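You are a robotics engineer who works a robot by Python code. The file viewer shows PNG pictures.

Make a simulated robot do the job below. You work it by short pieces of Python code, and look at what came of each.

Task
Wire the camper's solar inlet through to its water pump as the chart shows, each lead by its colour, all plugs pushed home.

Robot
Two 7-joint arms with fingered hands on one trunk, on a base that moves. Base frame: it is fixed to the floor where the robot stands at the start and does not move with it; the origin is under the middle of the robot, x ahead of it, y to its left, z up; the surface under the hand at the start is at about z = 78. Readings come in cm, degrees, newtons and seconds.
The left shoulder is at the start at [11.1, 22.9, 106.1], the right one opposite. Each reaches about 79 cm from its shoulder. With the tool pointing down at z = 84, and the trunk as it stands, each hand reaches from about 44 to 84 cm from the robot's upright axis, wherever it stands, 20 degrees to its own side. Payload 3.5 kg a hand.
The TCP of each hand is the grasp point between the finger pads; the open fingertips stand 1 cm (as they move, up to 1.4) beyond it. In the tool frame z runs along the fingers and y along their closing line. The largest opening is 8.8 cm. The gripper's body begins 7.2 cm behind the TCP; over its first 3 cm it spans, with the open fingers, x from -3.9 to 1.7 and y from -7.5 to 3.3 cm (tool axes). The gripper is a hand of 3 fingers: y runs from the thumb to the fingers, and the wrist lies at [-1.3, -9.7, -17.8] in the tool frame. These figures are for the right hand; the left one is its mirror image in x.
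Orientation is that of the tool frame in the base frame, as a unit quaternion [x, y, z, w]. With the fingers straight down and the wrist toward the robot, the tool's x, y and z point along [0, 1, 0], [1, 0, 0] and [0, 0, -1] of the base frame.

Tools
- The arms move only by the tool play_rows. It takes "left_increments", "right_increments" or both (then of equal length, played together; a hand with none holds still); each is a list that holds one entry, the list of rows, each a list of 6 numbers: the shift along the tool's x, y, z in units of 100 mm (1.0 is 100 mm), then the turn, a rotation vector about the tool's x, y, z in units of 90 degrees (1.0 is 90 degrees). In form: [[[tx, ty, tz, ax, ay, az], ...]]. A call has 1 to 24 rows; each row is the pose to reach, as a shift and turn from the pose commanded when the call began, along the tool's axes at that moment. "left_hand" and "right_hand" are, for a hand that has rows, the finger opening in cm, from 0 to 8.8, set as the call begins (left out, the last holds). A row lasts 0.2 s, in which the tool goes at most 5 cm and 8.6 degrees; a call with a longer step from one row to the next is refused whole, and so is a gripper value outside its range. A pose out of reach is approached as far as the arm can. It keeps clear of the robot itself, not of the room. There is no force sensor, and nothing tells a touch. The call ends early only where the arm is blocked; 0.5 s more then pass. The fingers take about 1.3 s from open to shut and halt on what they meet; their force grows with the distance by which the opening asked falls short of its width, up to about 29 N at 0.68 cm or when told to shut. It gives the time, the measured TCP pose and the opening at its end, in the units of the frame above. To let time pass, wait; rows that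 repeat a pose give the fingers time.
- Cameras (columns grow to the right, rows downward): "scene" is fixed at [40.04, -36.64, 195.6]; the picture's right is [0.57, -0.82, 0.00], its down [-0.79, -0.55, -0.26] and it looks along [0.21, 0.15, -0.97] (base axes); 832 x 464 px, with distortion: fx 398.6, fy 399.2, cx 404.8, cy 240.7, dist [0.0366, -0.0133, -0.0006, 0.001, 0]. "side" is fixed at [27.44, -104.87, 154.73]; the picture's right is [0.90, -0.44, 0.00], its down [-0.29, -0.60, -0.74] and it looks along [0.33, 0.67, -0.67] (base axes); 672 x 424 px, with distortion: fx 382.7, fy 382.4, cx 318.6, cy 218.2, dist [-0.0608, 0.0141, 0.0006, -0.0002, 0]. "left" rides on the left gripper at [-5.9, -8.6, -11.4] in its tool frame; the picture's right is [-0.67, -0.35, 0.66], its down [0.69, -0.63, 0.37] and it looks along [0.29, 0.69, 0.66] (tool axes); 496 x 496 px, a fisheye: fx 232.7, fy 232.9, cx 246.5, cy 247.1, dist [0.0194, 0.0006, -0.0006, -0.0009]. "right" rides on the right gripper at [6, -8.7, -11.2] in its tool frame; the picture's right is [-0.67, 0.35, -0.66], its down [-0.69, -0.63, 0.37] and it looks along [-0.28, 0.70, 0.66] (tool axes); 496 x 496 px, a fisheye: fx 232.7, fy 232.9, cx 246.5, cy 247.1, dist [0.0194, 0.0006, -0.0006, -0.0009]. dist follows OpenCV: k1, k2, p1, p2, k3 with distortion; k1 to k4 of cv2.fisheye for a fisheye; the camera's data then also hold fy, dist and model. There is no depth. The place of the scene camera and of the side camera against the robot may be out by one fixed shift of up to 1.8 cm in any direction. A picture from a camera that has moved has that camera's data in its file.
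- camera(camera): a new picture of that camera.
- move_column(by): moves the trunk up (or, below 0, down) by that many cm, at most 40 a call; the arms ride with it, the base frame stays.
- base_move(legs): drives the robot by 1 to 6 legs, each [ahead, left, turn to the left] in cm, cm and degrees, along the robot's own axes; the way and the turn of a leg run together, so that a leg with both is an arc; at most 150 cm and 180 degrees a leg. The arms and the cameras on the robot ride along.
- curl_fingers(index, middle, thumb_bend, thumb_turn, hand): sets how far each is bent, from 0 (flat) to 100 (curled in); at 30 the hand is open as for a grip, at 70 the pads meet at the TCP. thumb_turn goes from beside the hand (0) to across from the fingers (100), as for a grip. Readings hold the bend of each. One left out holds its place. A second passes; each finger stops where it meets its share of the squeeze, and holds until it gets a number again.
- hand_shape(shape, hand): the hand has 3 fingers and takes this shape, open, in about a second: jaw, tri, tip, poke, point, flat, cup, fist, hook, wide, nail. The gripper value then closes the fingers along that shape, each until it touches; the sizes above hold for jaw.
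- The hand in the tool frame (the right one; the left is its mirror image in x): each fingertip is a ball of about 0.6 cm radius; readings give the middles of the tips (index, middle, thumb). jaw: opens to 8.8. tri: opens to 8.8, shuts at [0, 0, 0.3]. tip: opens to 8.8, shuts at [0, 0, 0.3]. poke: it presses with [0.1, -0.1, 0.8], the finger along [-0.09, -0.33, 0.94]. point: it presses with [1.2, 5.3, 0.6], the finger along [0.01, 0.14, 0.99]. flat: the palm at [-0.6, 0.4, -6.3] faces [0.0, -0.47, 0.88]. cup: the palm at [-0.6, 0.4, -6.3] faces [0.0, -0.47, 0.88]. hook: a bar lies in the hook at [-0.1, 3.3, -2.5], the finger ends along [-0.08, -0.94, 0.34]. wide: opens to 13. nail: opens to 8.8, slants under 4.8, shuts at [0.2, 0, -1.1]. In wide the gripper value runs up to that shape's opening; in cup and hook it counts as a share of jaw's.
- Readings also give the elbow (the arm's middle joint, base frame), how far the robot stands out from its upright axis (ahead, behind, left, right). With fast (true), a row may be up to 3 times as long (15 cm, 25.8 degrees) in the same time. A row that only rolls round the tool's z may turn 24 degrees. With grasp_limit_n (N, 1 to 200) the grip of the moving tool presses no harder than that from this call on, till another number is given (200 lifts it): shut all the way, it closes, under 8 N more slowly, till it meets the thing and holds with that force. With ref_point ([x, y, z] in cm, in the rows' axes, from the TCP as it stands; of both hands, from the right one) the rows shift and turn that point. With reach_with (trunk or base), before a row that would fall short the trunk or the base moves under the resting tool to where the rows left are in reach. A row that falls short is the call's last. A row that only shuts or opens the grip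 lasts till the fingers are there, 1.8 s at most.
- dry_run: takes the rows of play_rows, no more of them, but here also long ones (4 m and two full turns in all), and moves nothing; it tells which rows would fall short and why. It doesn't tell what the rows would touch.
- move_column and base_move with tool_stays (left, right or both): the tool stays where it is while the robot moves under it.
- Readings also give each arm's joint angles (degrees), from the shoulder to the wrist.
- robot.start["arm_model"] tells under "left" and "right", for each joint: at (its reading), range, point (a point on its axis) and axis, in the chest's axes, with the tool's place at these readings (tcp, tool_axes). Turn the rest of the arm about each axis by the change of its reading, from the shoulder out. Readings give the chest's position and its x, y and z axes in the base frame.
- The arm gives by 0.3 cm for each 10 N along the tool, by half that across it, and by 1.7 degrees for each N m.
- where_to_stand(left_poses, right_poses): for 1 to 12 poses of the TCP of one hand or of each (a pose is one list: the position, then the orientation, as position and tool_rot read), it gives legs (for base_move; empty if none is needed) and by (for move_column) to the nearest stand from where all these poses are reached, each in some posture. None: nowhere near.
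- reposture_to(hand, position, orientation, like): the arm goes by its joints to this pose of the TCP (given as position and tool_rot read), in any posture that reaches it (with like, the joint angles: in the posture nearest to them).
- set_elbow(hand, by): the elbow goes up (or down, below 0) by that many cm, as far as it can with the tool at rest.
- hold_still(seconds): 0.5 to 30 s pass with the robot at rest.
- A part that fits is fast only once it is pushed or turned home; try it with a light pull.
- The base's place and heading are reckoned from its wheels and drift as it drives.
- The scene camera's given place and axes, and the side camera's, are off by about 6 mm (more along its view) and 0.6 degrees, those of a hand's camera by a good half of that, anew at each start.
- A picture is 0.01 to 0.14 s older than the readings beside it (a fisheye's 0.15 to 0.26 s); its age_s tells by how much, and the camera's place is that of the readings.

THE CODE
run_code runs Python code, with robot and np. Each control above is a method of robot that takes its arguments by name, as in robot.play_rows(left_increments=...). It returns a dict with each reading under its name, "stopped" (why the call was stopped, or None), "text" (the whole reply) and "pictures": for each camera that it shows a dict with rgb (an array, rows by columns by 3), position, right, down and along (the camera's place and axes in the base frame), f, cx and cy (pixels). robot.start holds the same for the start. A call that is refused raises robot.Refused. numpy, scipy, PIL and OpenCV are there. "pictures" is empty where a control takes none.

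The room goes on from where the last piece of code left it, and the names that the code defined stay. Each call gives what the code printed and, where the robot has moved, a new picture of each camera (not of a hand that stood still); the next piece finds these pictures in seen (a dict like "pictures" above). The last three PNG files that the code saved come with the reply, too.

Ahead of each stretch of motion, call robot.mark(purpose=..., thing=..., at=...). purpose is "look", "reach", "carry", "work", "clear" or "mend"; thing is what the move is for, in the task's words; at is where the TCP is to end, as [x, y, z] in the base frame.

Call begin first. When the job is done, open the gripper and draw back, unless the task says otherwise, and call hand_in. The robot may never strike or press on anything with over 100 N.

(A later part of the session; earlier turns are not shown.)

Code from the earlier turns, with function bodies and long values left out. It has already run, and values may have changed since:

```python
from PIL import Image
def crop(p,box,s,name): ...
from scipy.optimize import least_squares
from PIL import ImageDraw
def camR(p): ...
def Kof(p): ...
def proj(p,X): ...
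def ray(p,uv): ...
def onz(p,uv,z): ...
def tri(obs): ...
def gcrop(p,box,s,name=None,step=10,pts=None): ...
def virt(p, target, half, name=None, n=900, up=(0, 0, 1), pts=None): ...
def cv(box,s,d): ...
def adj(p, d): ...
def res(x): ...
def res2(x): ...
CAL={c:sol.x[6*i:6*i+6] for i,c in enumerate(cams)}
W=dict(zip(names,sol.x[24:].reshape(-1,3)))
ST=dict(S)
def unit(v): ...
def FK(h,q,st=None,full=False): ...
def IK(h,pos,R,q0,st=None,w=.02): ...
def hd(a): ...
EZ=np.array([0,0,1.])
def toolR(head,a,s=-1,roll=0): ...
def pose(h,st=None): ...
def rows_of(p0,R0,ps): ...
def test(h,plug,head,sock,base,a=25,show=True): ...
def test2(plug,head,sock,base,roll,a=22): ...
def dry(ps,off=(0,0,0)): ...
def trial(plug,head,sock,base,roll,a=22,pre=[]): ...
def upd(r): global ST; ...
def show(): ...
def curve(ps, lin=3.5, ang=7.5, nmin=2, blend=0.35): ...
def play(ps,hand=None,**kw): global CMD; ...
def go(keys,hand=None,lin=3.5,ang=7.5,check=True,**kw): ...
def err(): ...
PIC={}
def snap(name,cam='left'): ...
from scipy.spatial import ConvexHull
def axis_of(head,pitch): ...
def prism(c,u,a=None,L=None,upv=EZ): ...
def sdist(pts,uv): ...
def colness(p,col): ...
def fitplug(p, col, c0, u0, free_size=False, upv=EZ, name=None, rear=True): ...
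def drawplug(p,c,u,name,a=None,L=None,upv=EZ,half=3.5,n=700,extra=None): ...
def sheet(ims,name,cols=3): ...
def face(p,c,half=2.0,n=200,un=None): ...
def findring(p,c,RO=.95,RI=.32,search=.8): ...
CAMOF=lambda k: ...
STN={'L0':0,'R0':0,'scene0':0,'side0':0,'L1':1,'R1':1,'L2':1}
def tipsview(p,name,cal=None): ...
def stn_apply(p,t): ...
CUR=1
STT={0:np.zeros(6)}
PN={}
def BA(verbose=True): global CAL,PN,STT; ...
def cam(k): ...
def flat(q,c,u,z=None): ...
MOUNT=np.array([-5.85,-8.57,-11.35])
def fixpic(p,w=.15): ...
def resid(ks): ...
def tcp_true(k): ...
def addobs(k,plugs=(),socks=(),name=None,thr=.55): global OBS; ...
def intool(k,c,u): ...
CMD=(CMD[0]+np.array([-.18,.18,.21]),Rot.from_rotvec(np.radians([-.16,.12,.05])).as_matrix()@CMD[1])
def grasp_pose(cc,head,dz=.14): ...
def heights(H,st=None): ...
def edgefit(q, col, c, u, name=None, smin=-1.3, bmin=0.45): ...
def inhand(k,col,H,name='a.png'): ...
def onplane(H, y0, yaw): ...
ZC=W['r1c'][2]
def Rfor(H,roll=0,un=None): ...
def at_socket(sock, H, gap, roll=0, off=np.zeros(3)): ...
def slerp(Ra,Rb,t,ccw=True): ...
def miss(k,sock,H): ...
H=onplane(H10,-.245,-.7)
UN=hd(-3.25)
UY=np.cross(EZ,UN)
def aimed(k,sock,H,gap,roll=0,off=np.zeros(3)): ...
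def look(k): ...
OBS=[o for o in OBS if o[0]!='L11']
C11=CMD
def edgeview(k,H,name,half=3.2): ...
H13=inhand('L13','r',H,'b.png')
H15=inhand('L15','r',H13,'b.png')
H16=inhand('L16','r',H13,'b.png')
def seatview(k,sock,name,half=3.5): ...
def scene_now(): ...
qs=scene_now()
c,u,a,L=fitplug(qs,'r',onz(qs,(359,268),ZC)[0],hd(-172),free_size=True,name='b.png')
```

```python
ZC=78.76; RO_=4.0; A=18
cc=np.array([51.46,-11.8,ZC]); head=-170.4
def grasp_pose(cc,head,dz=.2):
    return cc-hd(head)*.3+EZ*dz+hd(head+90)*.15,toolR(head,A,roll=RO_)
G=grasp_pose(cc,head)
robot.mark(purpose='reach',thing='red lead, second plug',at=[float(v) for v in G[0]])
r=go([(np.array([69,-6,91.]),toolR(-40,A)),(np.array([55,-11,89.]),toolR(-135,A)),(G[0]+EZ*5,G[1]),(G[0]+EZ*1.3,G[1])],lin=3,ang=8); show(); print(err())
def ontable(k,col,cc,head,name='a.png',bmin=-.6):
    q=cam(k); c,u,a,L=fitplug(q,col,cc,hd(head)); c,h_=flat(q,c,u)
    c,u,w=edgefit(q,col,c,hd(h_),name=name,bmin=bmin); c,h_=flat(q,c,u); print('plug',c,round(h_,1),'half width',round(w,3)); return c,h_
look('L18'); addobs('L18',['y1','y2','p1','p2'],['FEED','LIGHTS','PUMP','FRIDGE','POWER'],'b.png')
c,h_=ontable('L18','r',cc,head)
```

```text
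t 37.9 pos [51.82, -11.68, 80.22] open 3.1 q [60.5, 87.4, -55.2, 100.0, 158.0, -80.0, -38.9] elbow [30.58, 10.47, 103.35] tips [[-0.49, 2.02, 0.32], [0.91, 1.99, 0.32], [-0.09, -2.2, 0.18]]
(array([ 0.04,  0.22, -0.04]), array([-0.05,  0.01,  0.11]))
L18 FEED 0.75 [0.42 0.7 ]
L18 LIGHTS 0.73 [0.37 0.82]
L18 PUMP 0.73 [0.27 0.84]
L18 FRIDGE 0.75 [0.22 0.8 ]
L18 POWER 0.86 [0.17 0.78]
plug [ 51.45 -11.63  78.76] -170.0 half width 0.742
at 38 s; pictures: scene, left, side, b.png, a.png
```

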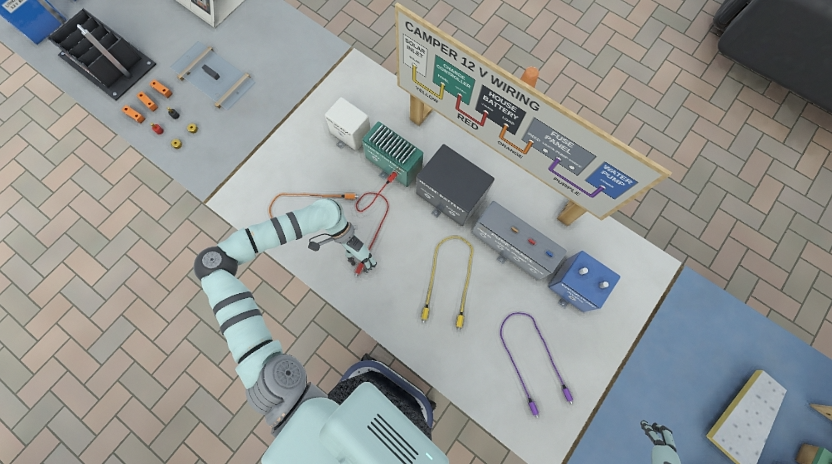

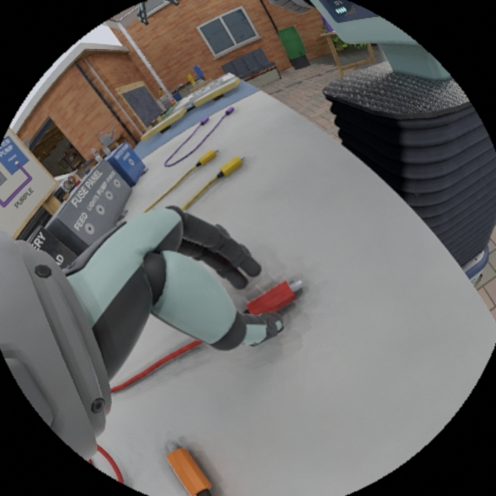

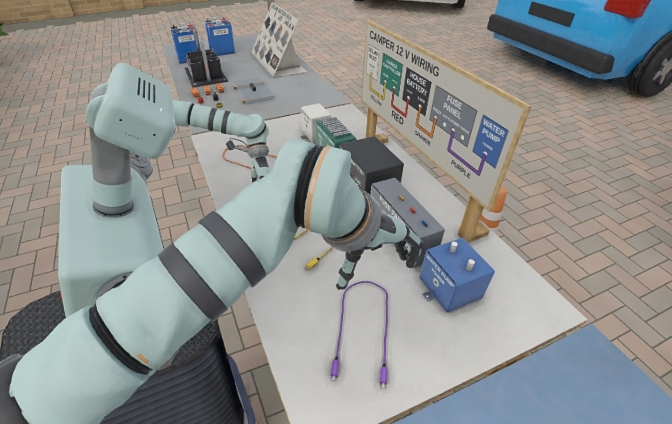

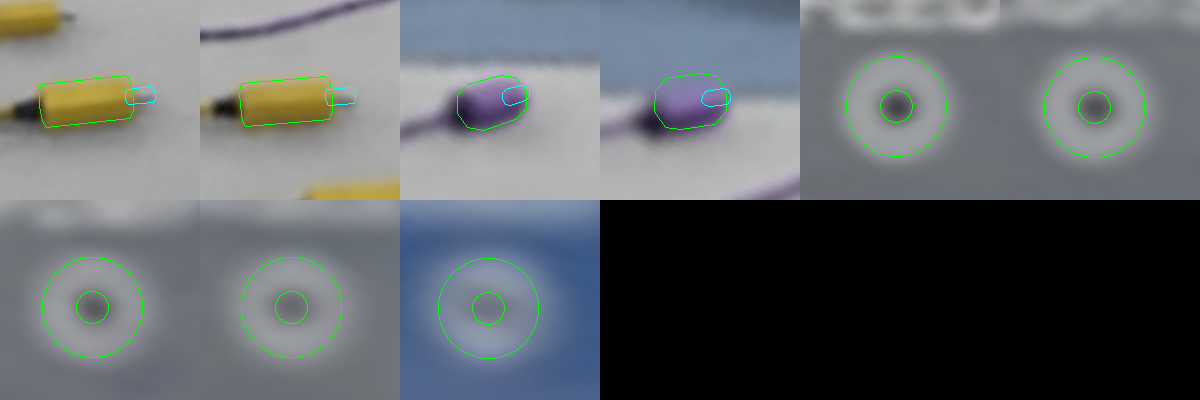

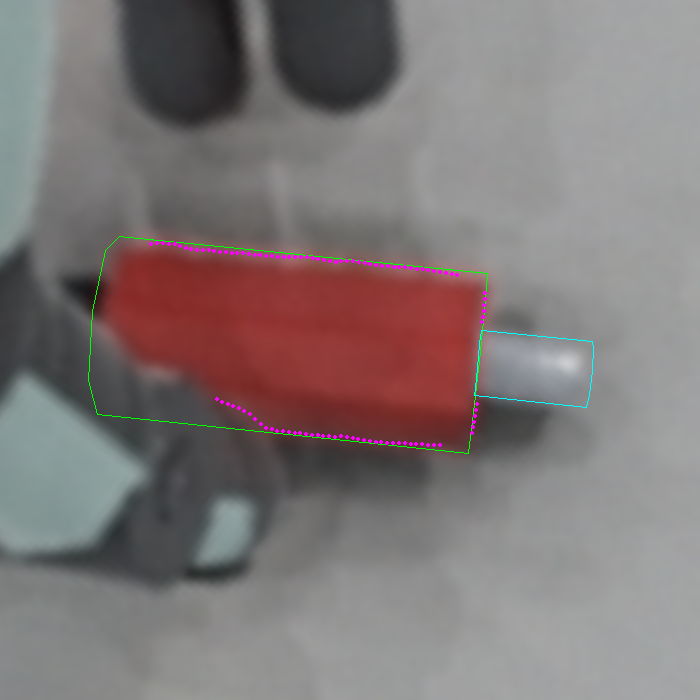

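```python
BIAS=np.array([.07,.05,.05])
def resect(k,free=True,sp=.1):
    p=PIC[k]; ob=[o for o in OBS if o[0]==k]; mu=np.zeros(6)
    if free: mu[:3]=camR(p)@(.6*(p['cmd'][0]+BIAS-(p['position']-p['Rt']@MOUNT)))
    X=np.array([W[o[1]] for o in ob]).reshape(-1,3); uv=np.array([o[2] for o in ob]).reshape(-1,2); sg=np.array([o[3] for o in ob])[:,None]
    if not ob: PN[k]=mu; return
    f=lambda d:np.r_[((proj(adj(p,CAL['left']+d),X)-uv)/sg).ravel(),(d-mu)/[sp,sp,sp,.07,.07,.07]]
    s=least_squares(f,mu,loss='soft_l1',f_scale=1.5); PN[k]=s.x
    print(k,'rms px',np.sqrt(np.mean((proj(cam(k),X)-uv)**2)).round(2),'true-cmd',tcp_true(k)-p['cmd'][0])
resect('L18'); c,h_=ontable('L18','r',cc,head,name=None)
def pick(k,c,h_,col,k2,k3):
    G=grasp_pose(c,h_); p=PIC[k]; t=G[0]-(tcp_true(k)-p['cmd'][0])*[1,1,.5]; print('grasp cmd',t)
    play([((CMD[0]+t)/2,G[1]),(t,G[1])]); 
    play([CMD],hand=0,grasp_limit_n=16); show(); print(err())
    play([(t+EZ*.15,G[1]),(t+EZ*.2,G[1]),(t+EZ*.2,G[1])]); show(); print(err())
    look(k2); resect(k2,free=True)
    c2,h2=ontable(k2,col,c,h_,name='a.png',bmin=.45); H=intool(k2,c2,hd(h2)); print('on table, in tool',H,heights(H))
    return H
H0=pick('L18',c,h_,'r','L19','L20')
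```

```text
L18 rms px 0.21 true-cmd [0.03 0.12 0.09]
plug [ 51.43 -11.78  78.76] -170.1 half width 0.75
grasp cmd [ 51.73 -12.    78.91]
t 39.5 pos [51.97, -11.82, 79.17] open 2.37 q [59.6, 86.4, -55.3, 99.6, 156.5, -79.0, -39.7] elbow [31.0, 10.18, 102.86] tips [[-0.49, 1.28, 0.21], [0.83, 1.46, 0.3], [0.06, -1.99, 0.17]]
(array([0.24, 0.18, 0.26]), array([ 0.32, -0.3 , -0.27]))
t 40.6 pos [51.87, -11.84, 79.22] open 0.97 q [59.3, 86.6, -55.2, 100.0, 156.8, -78.7, -40.0] elbow [30.83, 10.81, 102.73] tips [[-0.56, 0.97, 0.34], [0.85, 1.0, 0.32], [-0.04, -1.28, 0.21]]
(array([0.14, 0.16, 0.11]), array([-0.03, -0.21, -0.22]))
plug [ 51.42 -11.67  78.76] -173.2 half width 0.75
on table, in tool (array([-0.22, -0.34,  0.49]), array([-0.95, -0.05,  0.3 ])) (array([ 0.25, -0.16,  0.21]), array([ 0.21, -1.14, -0.21]))
at 41 s; pictures: scene, left, side, a.png
```

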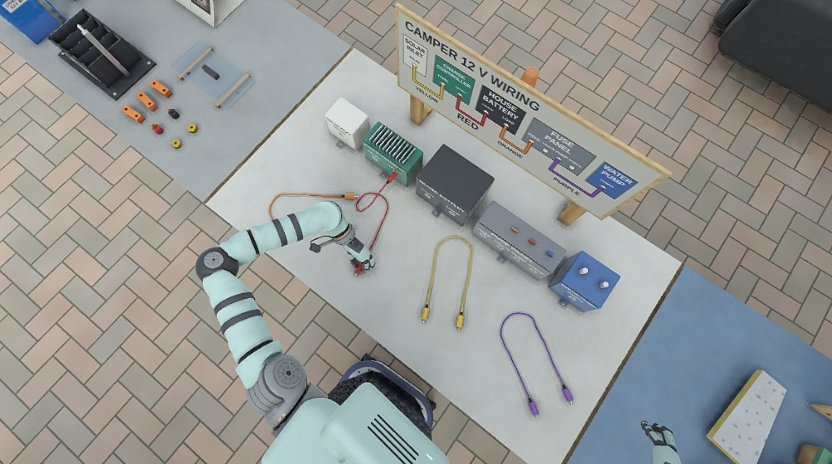

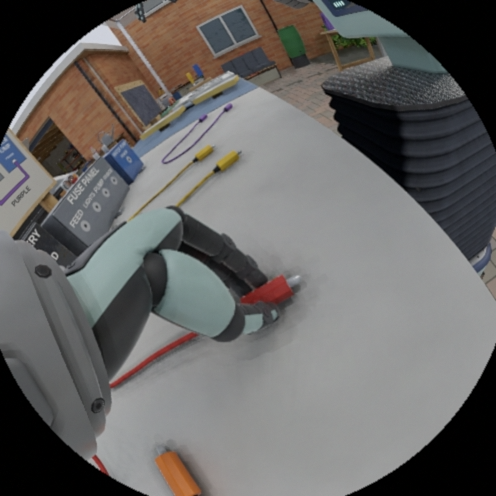

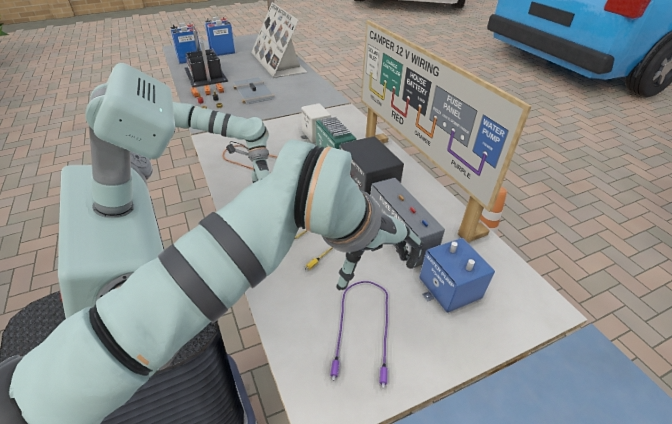

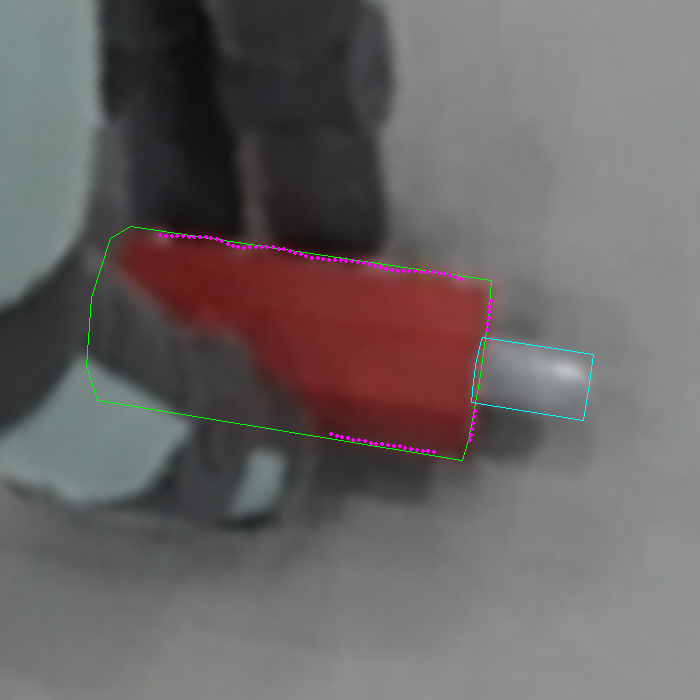

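```python
def plane_H(Hf,H0):
    # the fit slid only across the line of sight (least change), pulled a little toward the usual pinch plane
    yaw=np.degrees(np.arcsin(Hf[1][1])); return onplane(Hf,.5*Hf[0][1]+.5*-.25,.6*yaw+.4*-1)
ROLL=-20
T=at_socket('CHARGE',H0,5,ROLL)
robot.mark(purpose='carry',thing='red lead, second plug',at=[float(v) for v in at_socket('CHARGE',H0,-.95,ROLL)[0]])
p0,R0=CMD
keys=[(p0+np.array([0,-1,6]),toolR(-160,A,roll=3)),(np.array([55,-21,90.]),toolR(-90,A,roll=-8)),(T[0]-UN*4.5+EZ*2.5+UY*-2.5,toolR(-25,A,roll=ROLL)),T]
def carry(keys,lin=3.0,ang=7.8):
    p0,R0=CMD; pre=[(p0+EZ*z,R0) for z in(.4,1.1,1.9)]
    ps=pre+curve([pre[-1]]+keys,lin,ang)
    sub=ps if len(ps)<=24 else [ps[int(i)] for i in np.linspace(0,len(ps)-1,24)]
    t=robot.dry_run(left_increments=[rows_of(*CMD,sub)])['text']
    if 'every row' not in t: raise RuntimeError(t)
    print(len(ps),'rows'); return play(ps)
r=carry(keys); show(); print(err())
look('L20'); Hf=inhand('L20','r',H0,'b.png'); print(Hf); H=plane_H(Hf,H0); print(H)
addobs('L20',[],['PANEL','CHARGE','LOAD'],'a.png'); resect('L20'); d=miss('L20','CHARGE',H)
q=cam('L20'); gcrop(q,(200,100,440,340),4,'c.png',pts=proj(q,[W[n] for n in('SOLAR','PANEL','BATT','CHARGE','b1','b2','b3')]))
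```

```text
27 rows
t 46.9 pos [72.39, -15.47, 83.2] open 0.84 q [118.0, 59.9, -111.5, 86.8, 112.1, -82.4, 172.8] elbow [44.26, -3.35, 113.22] tips [[-0.39, 0.67, 0.33], [0.85, 1.0, 0.32], [0.08, -1.26, 0.22]]
(array([0.14, 0.08, 0.03]), array([-0.12, -0.03, -0.17]))
half width 0.695
(array([-0.14, -0.44,  0.52]), array([-0.92, -0.15,  0.35]))
(array([-0.09, -0.34,  0.68]), array([-0.89, -0.1 ,  0.44]))
L20 PANEL 0.77 [0.16 0.47]
L20 CHARGE 0.82 [0.65 1.62]
L20 LOAD 0.82 [0.82 1.95]
L20 rms px 0.1 true-cmd [0.17 0.19 0.  ]
to hole: along 4.94 left 0.12 up 0.52; axis yaw -5.4 pitch -7.1
at 47 s; pictures: scene, left, side, b.png, a.png, c.png
```

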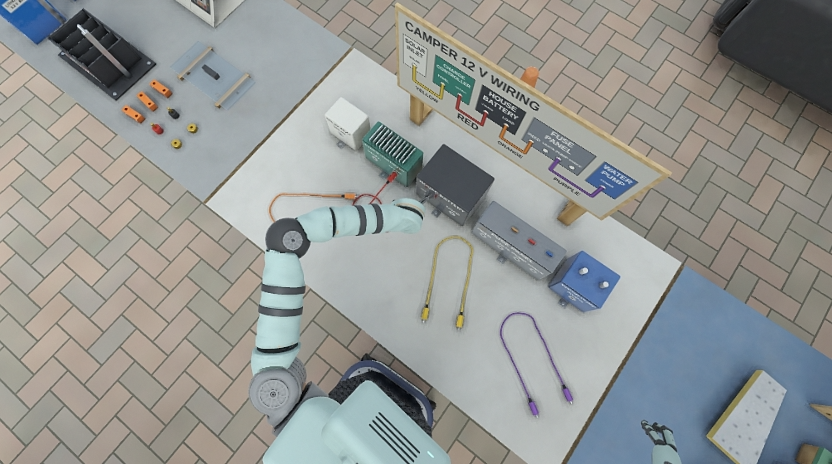

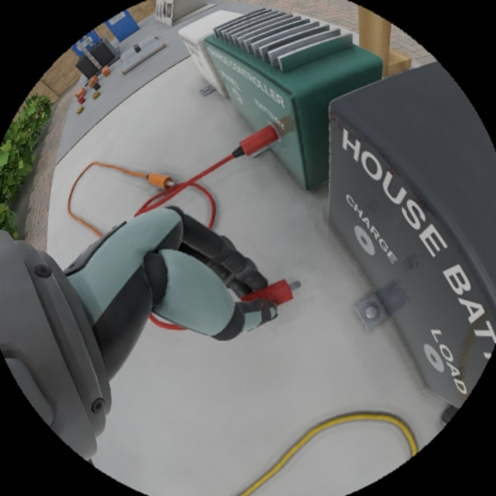

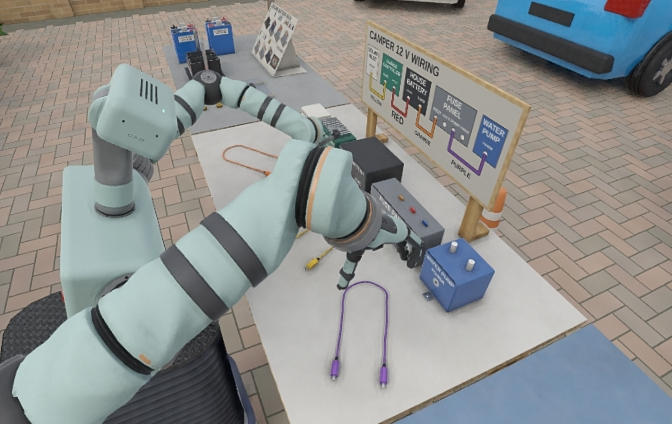

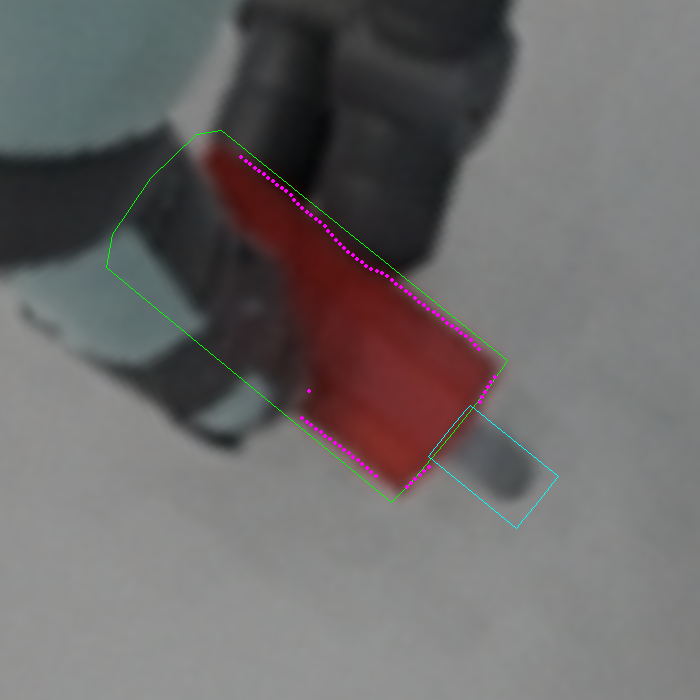

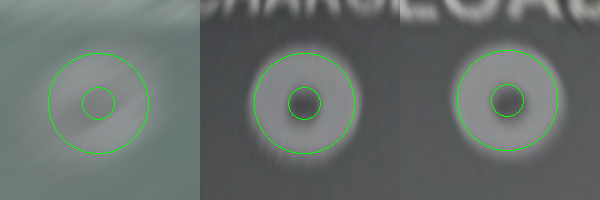

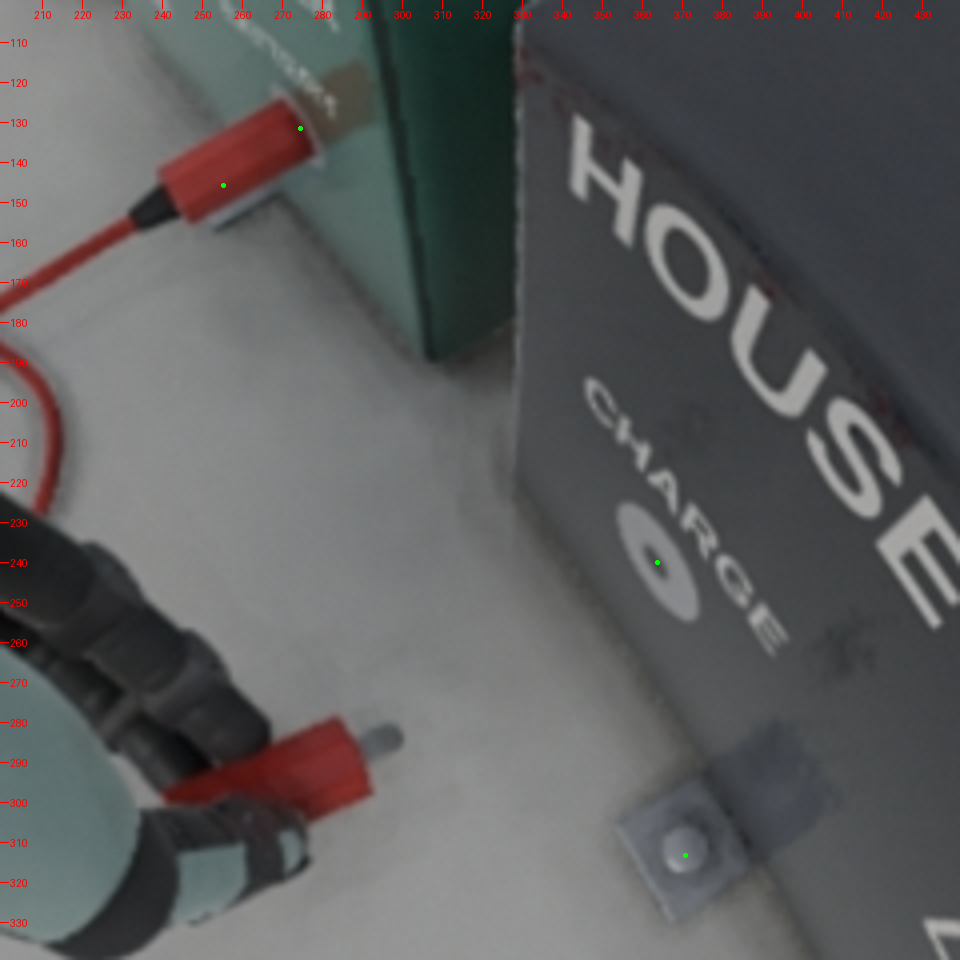

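```python
def rlook(k):
    p=dict(robot.camera(camera='right')['pictures']['right']); p['st']=dict(ST); PIC[k]=p; STN[k]=CUR; PN[k]=np.zeros(6); return p
def rresect(k):
    p=PIC[k]; ob=[o for o in OBS if o[0]==k]; X=np.array([W[o[1]] for o in ob]); uv=np.array([o[2] for o in ob])
    f=lambda d:np.r_[((proj(adj(p,CAL['right']+d),X)-uv)/.2).ravel(),d/[.2,.2,.2,.1,.1,.1]]
    PN[k]=least_squares(f,np.zeros(6),loss='soft_l1').x; print(k,(proj(cam(k),X)-uv).ravel())
rlook('R20'); addobs('R20',['y2','p1','p2'],['CHARGE','LOAD','FEED','LIGHTS','PUMP','FRIDGE','POWER'],'a.png'); rresect('R20')
p=PIC['L20']; qr=cam('R20'); ims=[]
for yaw,y0 in((-8.6,-.44),(-5,-.36),(-2,-.3)):
    Hh=onplane(Hf,y0,yaw); print(Hh,'tip',Hh[0]+2.55*Hh[1])
    ims.append(drawplug(qr,tcp_true('L20')+p['Rt']@Hh[0],p['Rt']@Hh[1],1,a=.72,half=4,n=450,upv=-p['Rt'][:,2]))
for yaw,y0 in((-8.6,-.44),(-5,-.36),(-2,-.3)):
    Hh=onplane(Hf,y0,yaw)
    ims.append(drawplug(cam('L20'),tcp_true('L20')+p['Rt']@Hh[0],p['Rt']@Hh[1],1,a=.72,half=2.6,n=450,upv=-p['Rt'][:,2]))
sheet(ims,'b.png',3)
virt(qr,tcp_true('L20')+UN*3,9,'c.png')
```

```text
R20 CHARGE 0.9 [ 0.29 -0.78]
R20 LOAD 0.85 [ 0.33 -0.78]
R20 FEED 0.75 [ 0.08 -0.9 ]
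R20 LIGHTS 0.74 [ 0.23 -0.97]
R20 PUMP 0.72 [ 0.04 -1.05]
R20 FRIDGE 0.73 [ 0.11 -1.14]
R20 POWER 0.9 [ 0.11 -1.06]
R20 [-0.11 -0.21  0.09 -0.11  0.02  0.08 -0.05  0.01 -0.11 -0.05  0.1  -0.   -0.07  0.03  0.1   0.08  0.01  0.14 -0.03  0.03]
(array([-0.14, -0.44,  0.52]), array([-0.93, -0.15,  0.35])) tip [-2.5  -0.82  1.41]
(array([-0.1 , -0.36,  0.65]), array([-0.89, -0.09,  0.45])) tip [-2.36 -0.58  1.8 ]
(array([-0.08, -0.3 ,  0.76]), array([-0.85, -0.03,  0.53])) tip [-2.25 -0.39  2.11]
at 47 s; pictures: a.png, b.png, c.png
```

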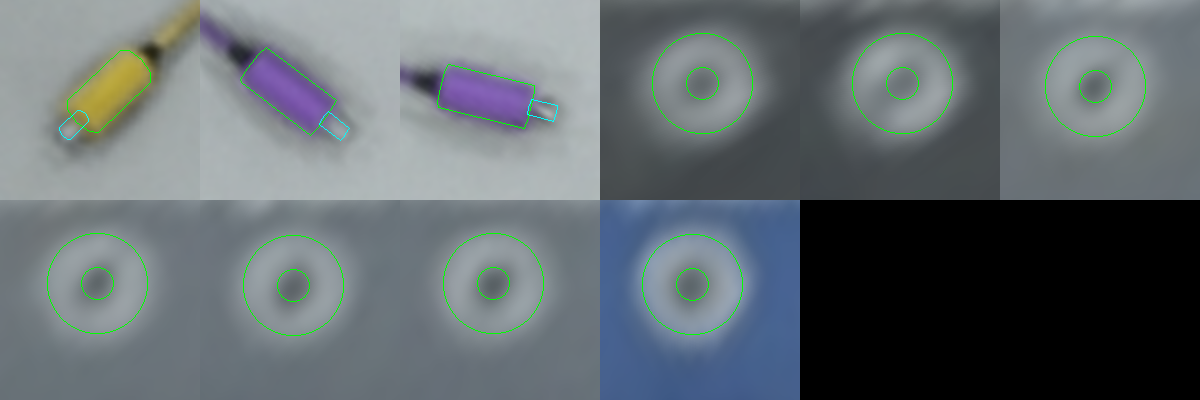

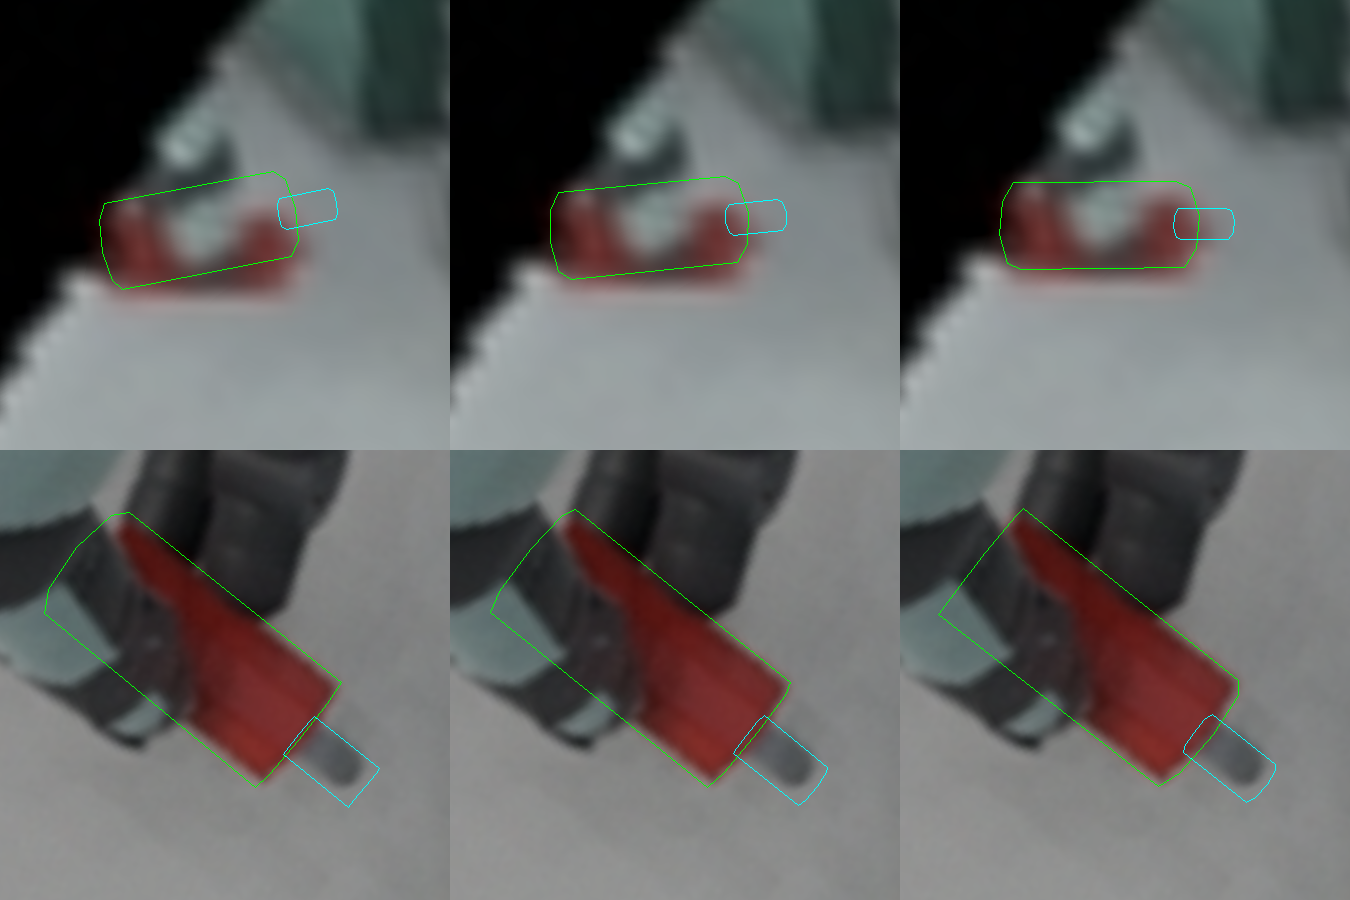

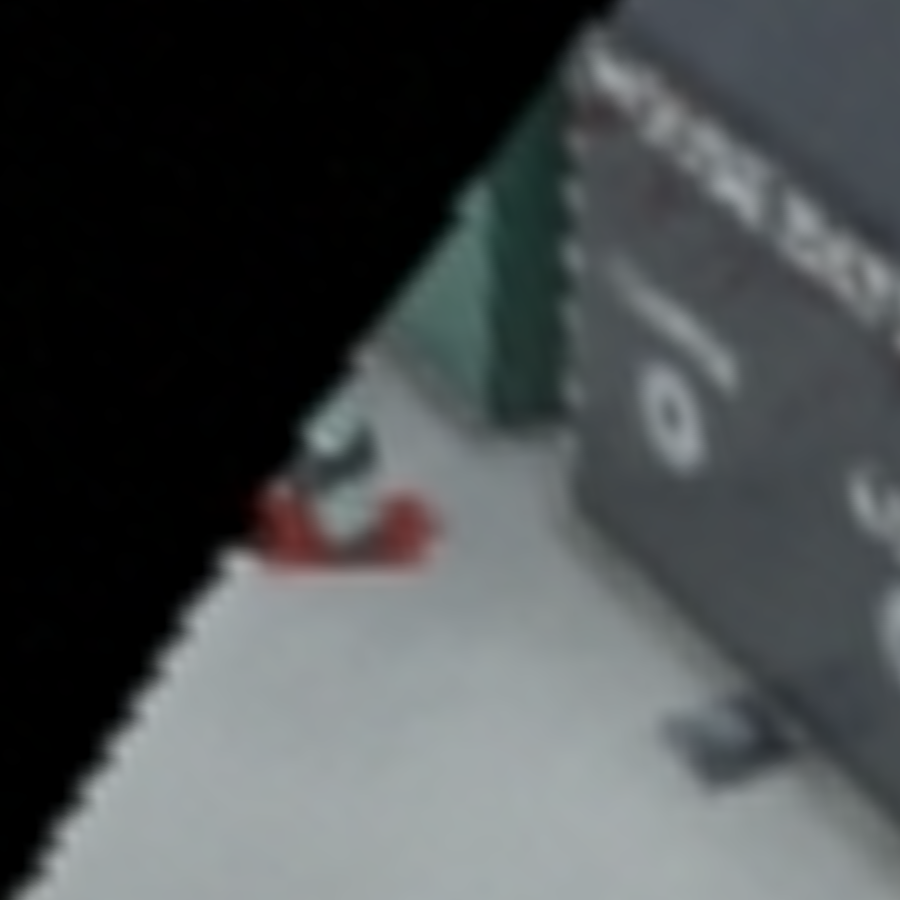

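```python
def world(k,H):
    p=PIC[k]; return tcp_true(k)+p['Rt']@H[0],p['Rt']@H[1]
def tipsw(k):
    p=PIC[k]; return tcp_true(k)+np.array(p['st']['left_fingertips'])@p['Rt'].T
ims=[]
for yaw,y0 in((-2,-.3),(-2,-.2),(-1,-.12)):
    Hh=onplane(Hf,y0,yaw); print(Hh,'tip',Hh[0]+2.55*Hh[1],heights(Hh))
    c,u=world('L20',Hh); vq=virt(qr,c,3.5,n=450); I=Image.fromarray(vq['rgb'].copy()); d=ImageDraw.Draw(I)
    v=proj(vq,prism(c,u,.72)); h=ConvexHull(v).vertices; d.line([tuple(v[i]) for i in list(h)+[h[0]]],fill=(0,255,0))
    for x,y in proj(vq,tipsw('L20')): rr=.55*450/7; d.ellipse([x-rr,y-rr,x+rr,y+rr],outline=(255,255,0))
    ims.append(I)
m=colness(vq,'r'); ims.append(Image.fromarray(np.clip(m*3+30,0,255).astype(np.uint8)).convert('RGB'))
g=vq['rgb'][...,1].astype(float); ims.append(Image.fromarray(np.clip((g-30)*1.8,0,255).astype(np.uint8)).convert('RGB'))
for I in ims[-2:]: ImageDraw.Draw(I).line([tuple(v[i]) for i in list(h)+[h[0]]],fill=(0,255,0))
ims.append(drawplug(cam('L20'),c,u,1,a=.72,half=2.6,n=450,upv=-p['Rt'][:,2]))
sheet(ims,'b.png',3)
```

```text
(array([-0.08, -0.3 ,  0.76]), array([-0.85, -0.03,  0.53])) tip [-2.25 -0.39  2.11] (array([ 0.53, -0.12,  0.37]), array([-0.  , -1.07, -0.39]))
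(array([-0.03, -0.2 ,  0.92]), array([-0.85, -0.03,  0.53])) tip [-2.19 -0.29  2.27] (array([0.69, 0.05, 0.54]), array([-0.04, -1.11, -0.43]))
(array([ 0.01, -0.12,  1.06]), array([-0.83, -0.02,  0.55])) tip [-2.12 -0.16  2.47] (array([0.83, 0.15, 0.66]), array([-0.09, -1.13, -0.51]))
at 47 s; pictures: b.png
```

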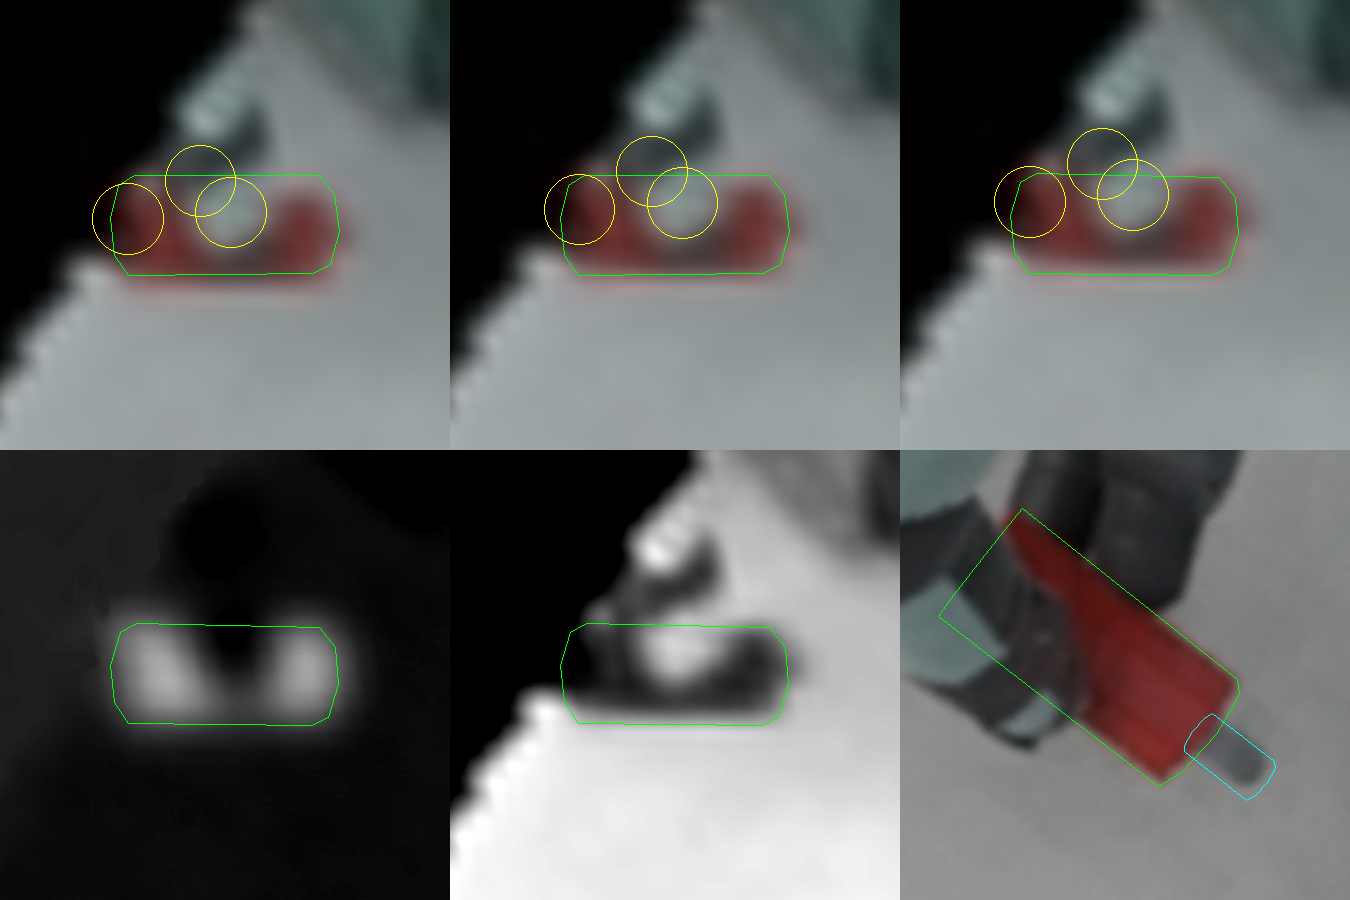

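```python
H=onplane(Hf,-.21,-1.5); print(H)
r=go([aimed('L20','CHARGE',H,.8,ROLL)],lin=1.5,ang=4); show(); print(err())
look('L21'); Hf=inhand('L21','r',H,'b.png'); print(Hf)
addobs('L21',[],['CHARGE','LOAD'],'a.png'); resect('L21'); d=miss('L21','CHARGE',Hf)
rlook('R21'); addobs('R21',['y2','p1','p2'],['LOAD','FEED','LIGHTS','PUMP','FRIDGE','POWER']); rresect('R21'); qr=cam('R21')
def rview(kr,k,H,col,sock):
    qr=cam(kr); c,u=world(k,H); vq=virt(qr,c+u*1.2,3.5,n=450); v=proj(vq,prism(c,u,.72)); h=ConvexHull(v).vertices
    m=colness(vq,col); g=vq['rgb'][...,1].astype(float); an=np.linspace(0,2*np.pi,24)
    ims=[Image.fromarray(vq['rgb'].copy()),Image.fromarray(np.clip(m*3+30,0,255).astype(np.uint8)).convert('RGB'),Image.fromarray(np.clip((g-30)*1.8,0,255).astype(np.uint8)).convert('RGB')]
    for I in ims:
        d=ImageDraw.Draw(I); d.line([tuple(v[i]) for i in list(h)+[h[0]]],fill=(0,255,0))
        d.line([tuple(x) for x in proj(vq,W[sock]+1.05*(np.outer(np.cos(an),UY)+np.outer(np.sin(an),EZ)))],fill=(255,255,0))
        d.line([tuple(x) for x in proj(vq,[c+u*1.6,c+u*2.55])],fill=(0,255,255))
    return ims
sheet(rview('R21','L21',Hf,'r','CHARGE'),'c.png',3)
```

```text
(array([-0.04, -0.21,  0.91]), array([-0.84, -0.03,  0.54]))
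Traceback (most recent call last):
  File "code47", line 3, in <module>
    r=go([aimed('L20','CHARGE',H,.8,ROLL)],lin=1.5,ang=4); show(); print(err())
  File "code11", line 44, in go
    if 'every row' not in t: raise RuntimeError(t)
                             ^^^^^^^^^^^^^^^^^^^^^
RuntimeError: left hand would fall short: row 5, 6 (row 5: joint 3, 7 at its end (1 is at the shoulder); short by 0.4 cm and 3.0 degrees; another posture of the arm reaches the last pose; with reach_with the robot looks for a place from which the rows are in reach)
left fingertips at the last pose, as now bent (base frame): [[76.7, -15.4, 83.3], [75.6, -15.3, 82.5], [76.3, -17.2, 83.8]]
at 47 s; pictures: scene, side
```

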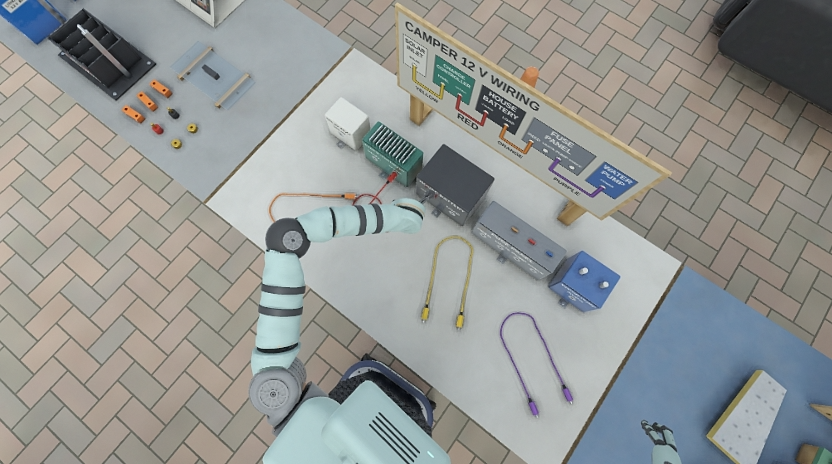

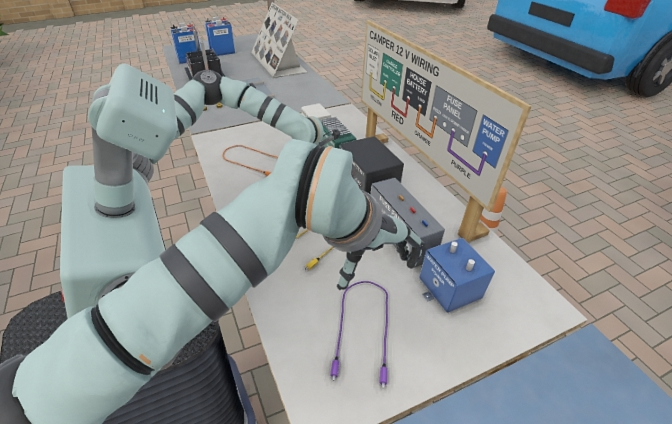

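```python
for ro in(-20,-30,-40,-50,-60):
    T1=aimed('L20','CHARGE',H,.8,ro); ps=curve([CMD,T1],1.5,5); ps+=[(T1[0]+UN*s,T1[1]) for s in(1,2.4)]
    t=robot.dry_run(left_increments=[rows_of(*CMD,ps)])['text'].split('\n')[0]
    qq,e=IK('left',T1[0],T1[1],np.array(ST['left_joint angles']),w=.005)
    print(ro,t[:150],qq.round(0),round(e,2))
```

```text
-20 left hand would fall short: row 4, 5, 6 (row 4: joint 3, 7 at its end (1 is at the shoulder); short by 0.6 cm and 3.0 degrees; another posture of the  [ 134.   44. -146.   83.  115.  -48.  171.] 1.53
-30 every row is in reach [ 134.   49. -146.   86.  113.  -39.  171.] 0.16
-40 every row is in reach [ 117.   64. -116.   86.  105.  -52.  171.] 0.01
-50 every row is in reach [102.  69. -94.  85. 108. -56. 165.] 0.0
-60 every row is in reach [ 97.  71. -90.  82. 118. -50. 154.] 0.0
at 47 s; pictures: scene, side
```

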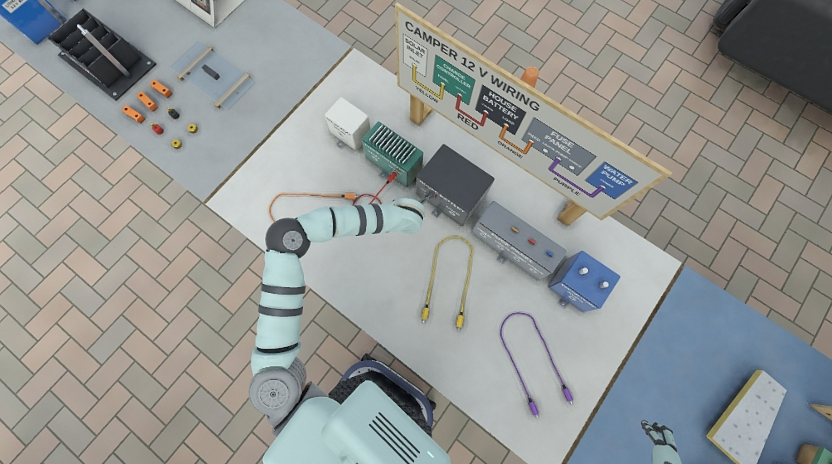

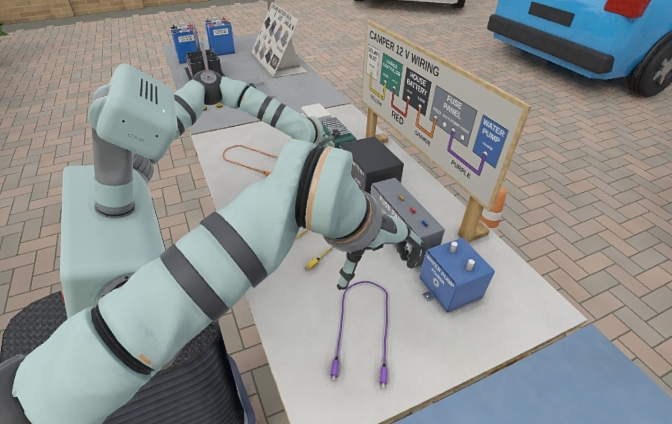

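```python
ROLL=-45
r=go([aimed('L20','CHARGE',H,.8,ROLL)],lin=1.5,ang=5); show(); print(err())
look('L21'); Hf=inhand('L21','r',H,'b.png'); print(Hf)
addobs('L21',[],['CHARGE','LOAD'],'a.png'); resect('L21'); d=miss('L21','CHARGE',Hf)
rlook('R21'); addobs('R21',['y2','p1','p2'],['LOAD','FEED','LIGHTS','PUMP','FRIDGE','POWER']); rresect('R21'); qr=cam('R21')
def rview(kr,k,H,col,sock):
    qr=cam(kr); c,u=world(k,H); vq=virt(qr,c+u*1.2,3.5,n=450); v=proj(vq,prism(c,u,.72)); h=ConvexHull(v).vertices
    m=colness(vq,col); g=vq['rgb'][...,1].astype(float); an=np.linspace(0,2*np.pi,24)
    ims=[Image.fromarray(vq['rgb'].copy()),Image.fromarray(np.clip(m*3+30,0,255).astype(np.uint8)).convert('RGB'),Image.fromarray(np.clip((g-30)*1.8,0,255).astype(np.uint8)).convert('RGB')]
    for I in ims:
        d=ImageDraw.Draw(I); d.line([tuple(v[i]) for i in list(h)+[h[0]]],fill=(0,255,0))
        d.line([tuple(x) for x in proj(vq,W[sock]+1.05*(np.outer(np.cos(an),UY)+np.outer(np.sin(an),EZ)))],fill=(255,255,0))
        d.line([tuple(x) for x in proj(vq,[c+u*1.6,c+u*2.55])],fill=(0,255,255))
    return ims
sheet(rview('R21','L21',Hf,'r','CHARGE'),'c.png',3)
```

```text
t 48.8 pos [76.31, -15.82, 83.42] open 0.85 q [107.9, 68.1, -102.1, 85.8, 105.6, -56.3, 168.4] elbow [41.99, 1.29, 110.31] tips [[-0.39, 0.67, 0.33], [0.85, 1.0, 0.32], [0.08, -1.26, 0.22]]
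(array([ 0.18, -0.07,  0.13]), array([ 0.16,  0.08, -0.18]))
half width 0.72
(array([ 0.07, -0.23,  0.86]), array([-0.83, -0.04,  0.55]))
L21 CHARGE 0.84 [1.64 3.56]
L21 LOAD 0.86 [1.1  2.78]
L21 rms px 0.04 true-cmd [0.19 0.2  0.04]
to hole: along 0.90 left 0.07 up -0.04; axis yaw -1.0 pitch -0.0
R21 LOAD 0.9 [ 0.5  -0.79]
R21 FEED 0.68 [ 0.34 -0.9 ]
R21 LIGHTS 0.72 [ 0.4  -0.93]
R21 PUMP 0.74 [ 0.22 -1.  ]
R21 FRIDGE 0.75 [ 0.26 -1.13]
R21 POWER 0.93 [ 0.28 -1.02]
R21 [-0.16 -0.21  0.07 -0.03  0.   -0.   -0.12 -0.02  0.02  0.02 -0.05  0.02  0.11  0.06  0.05  0.16 -0.01  0.02]
at 49 s; pictures: scene, left, side, b.png, a.png, c.png
```

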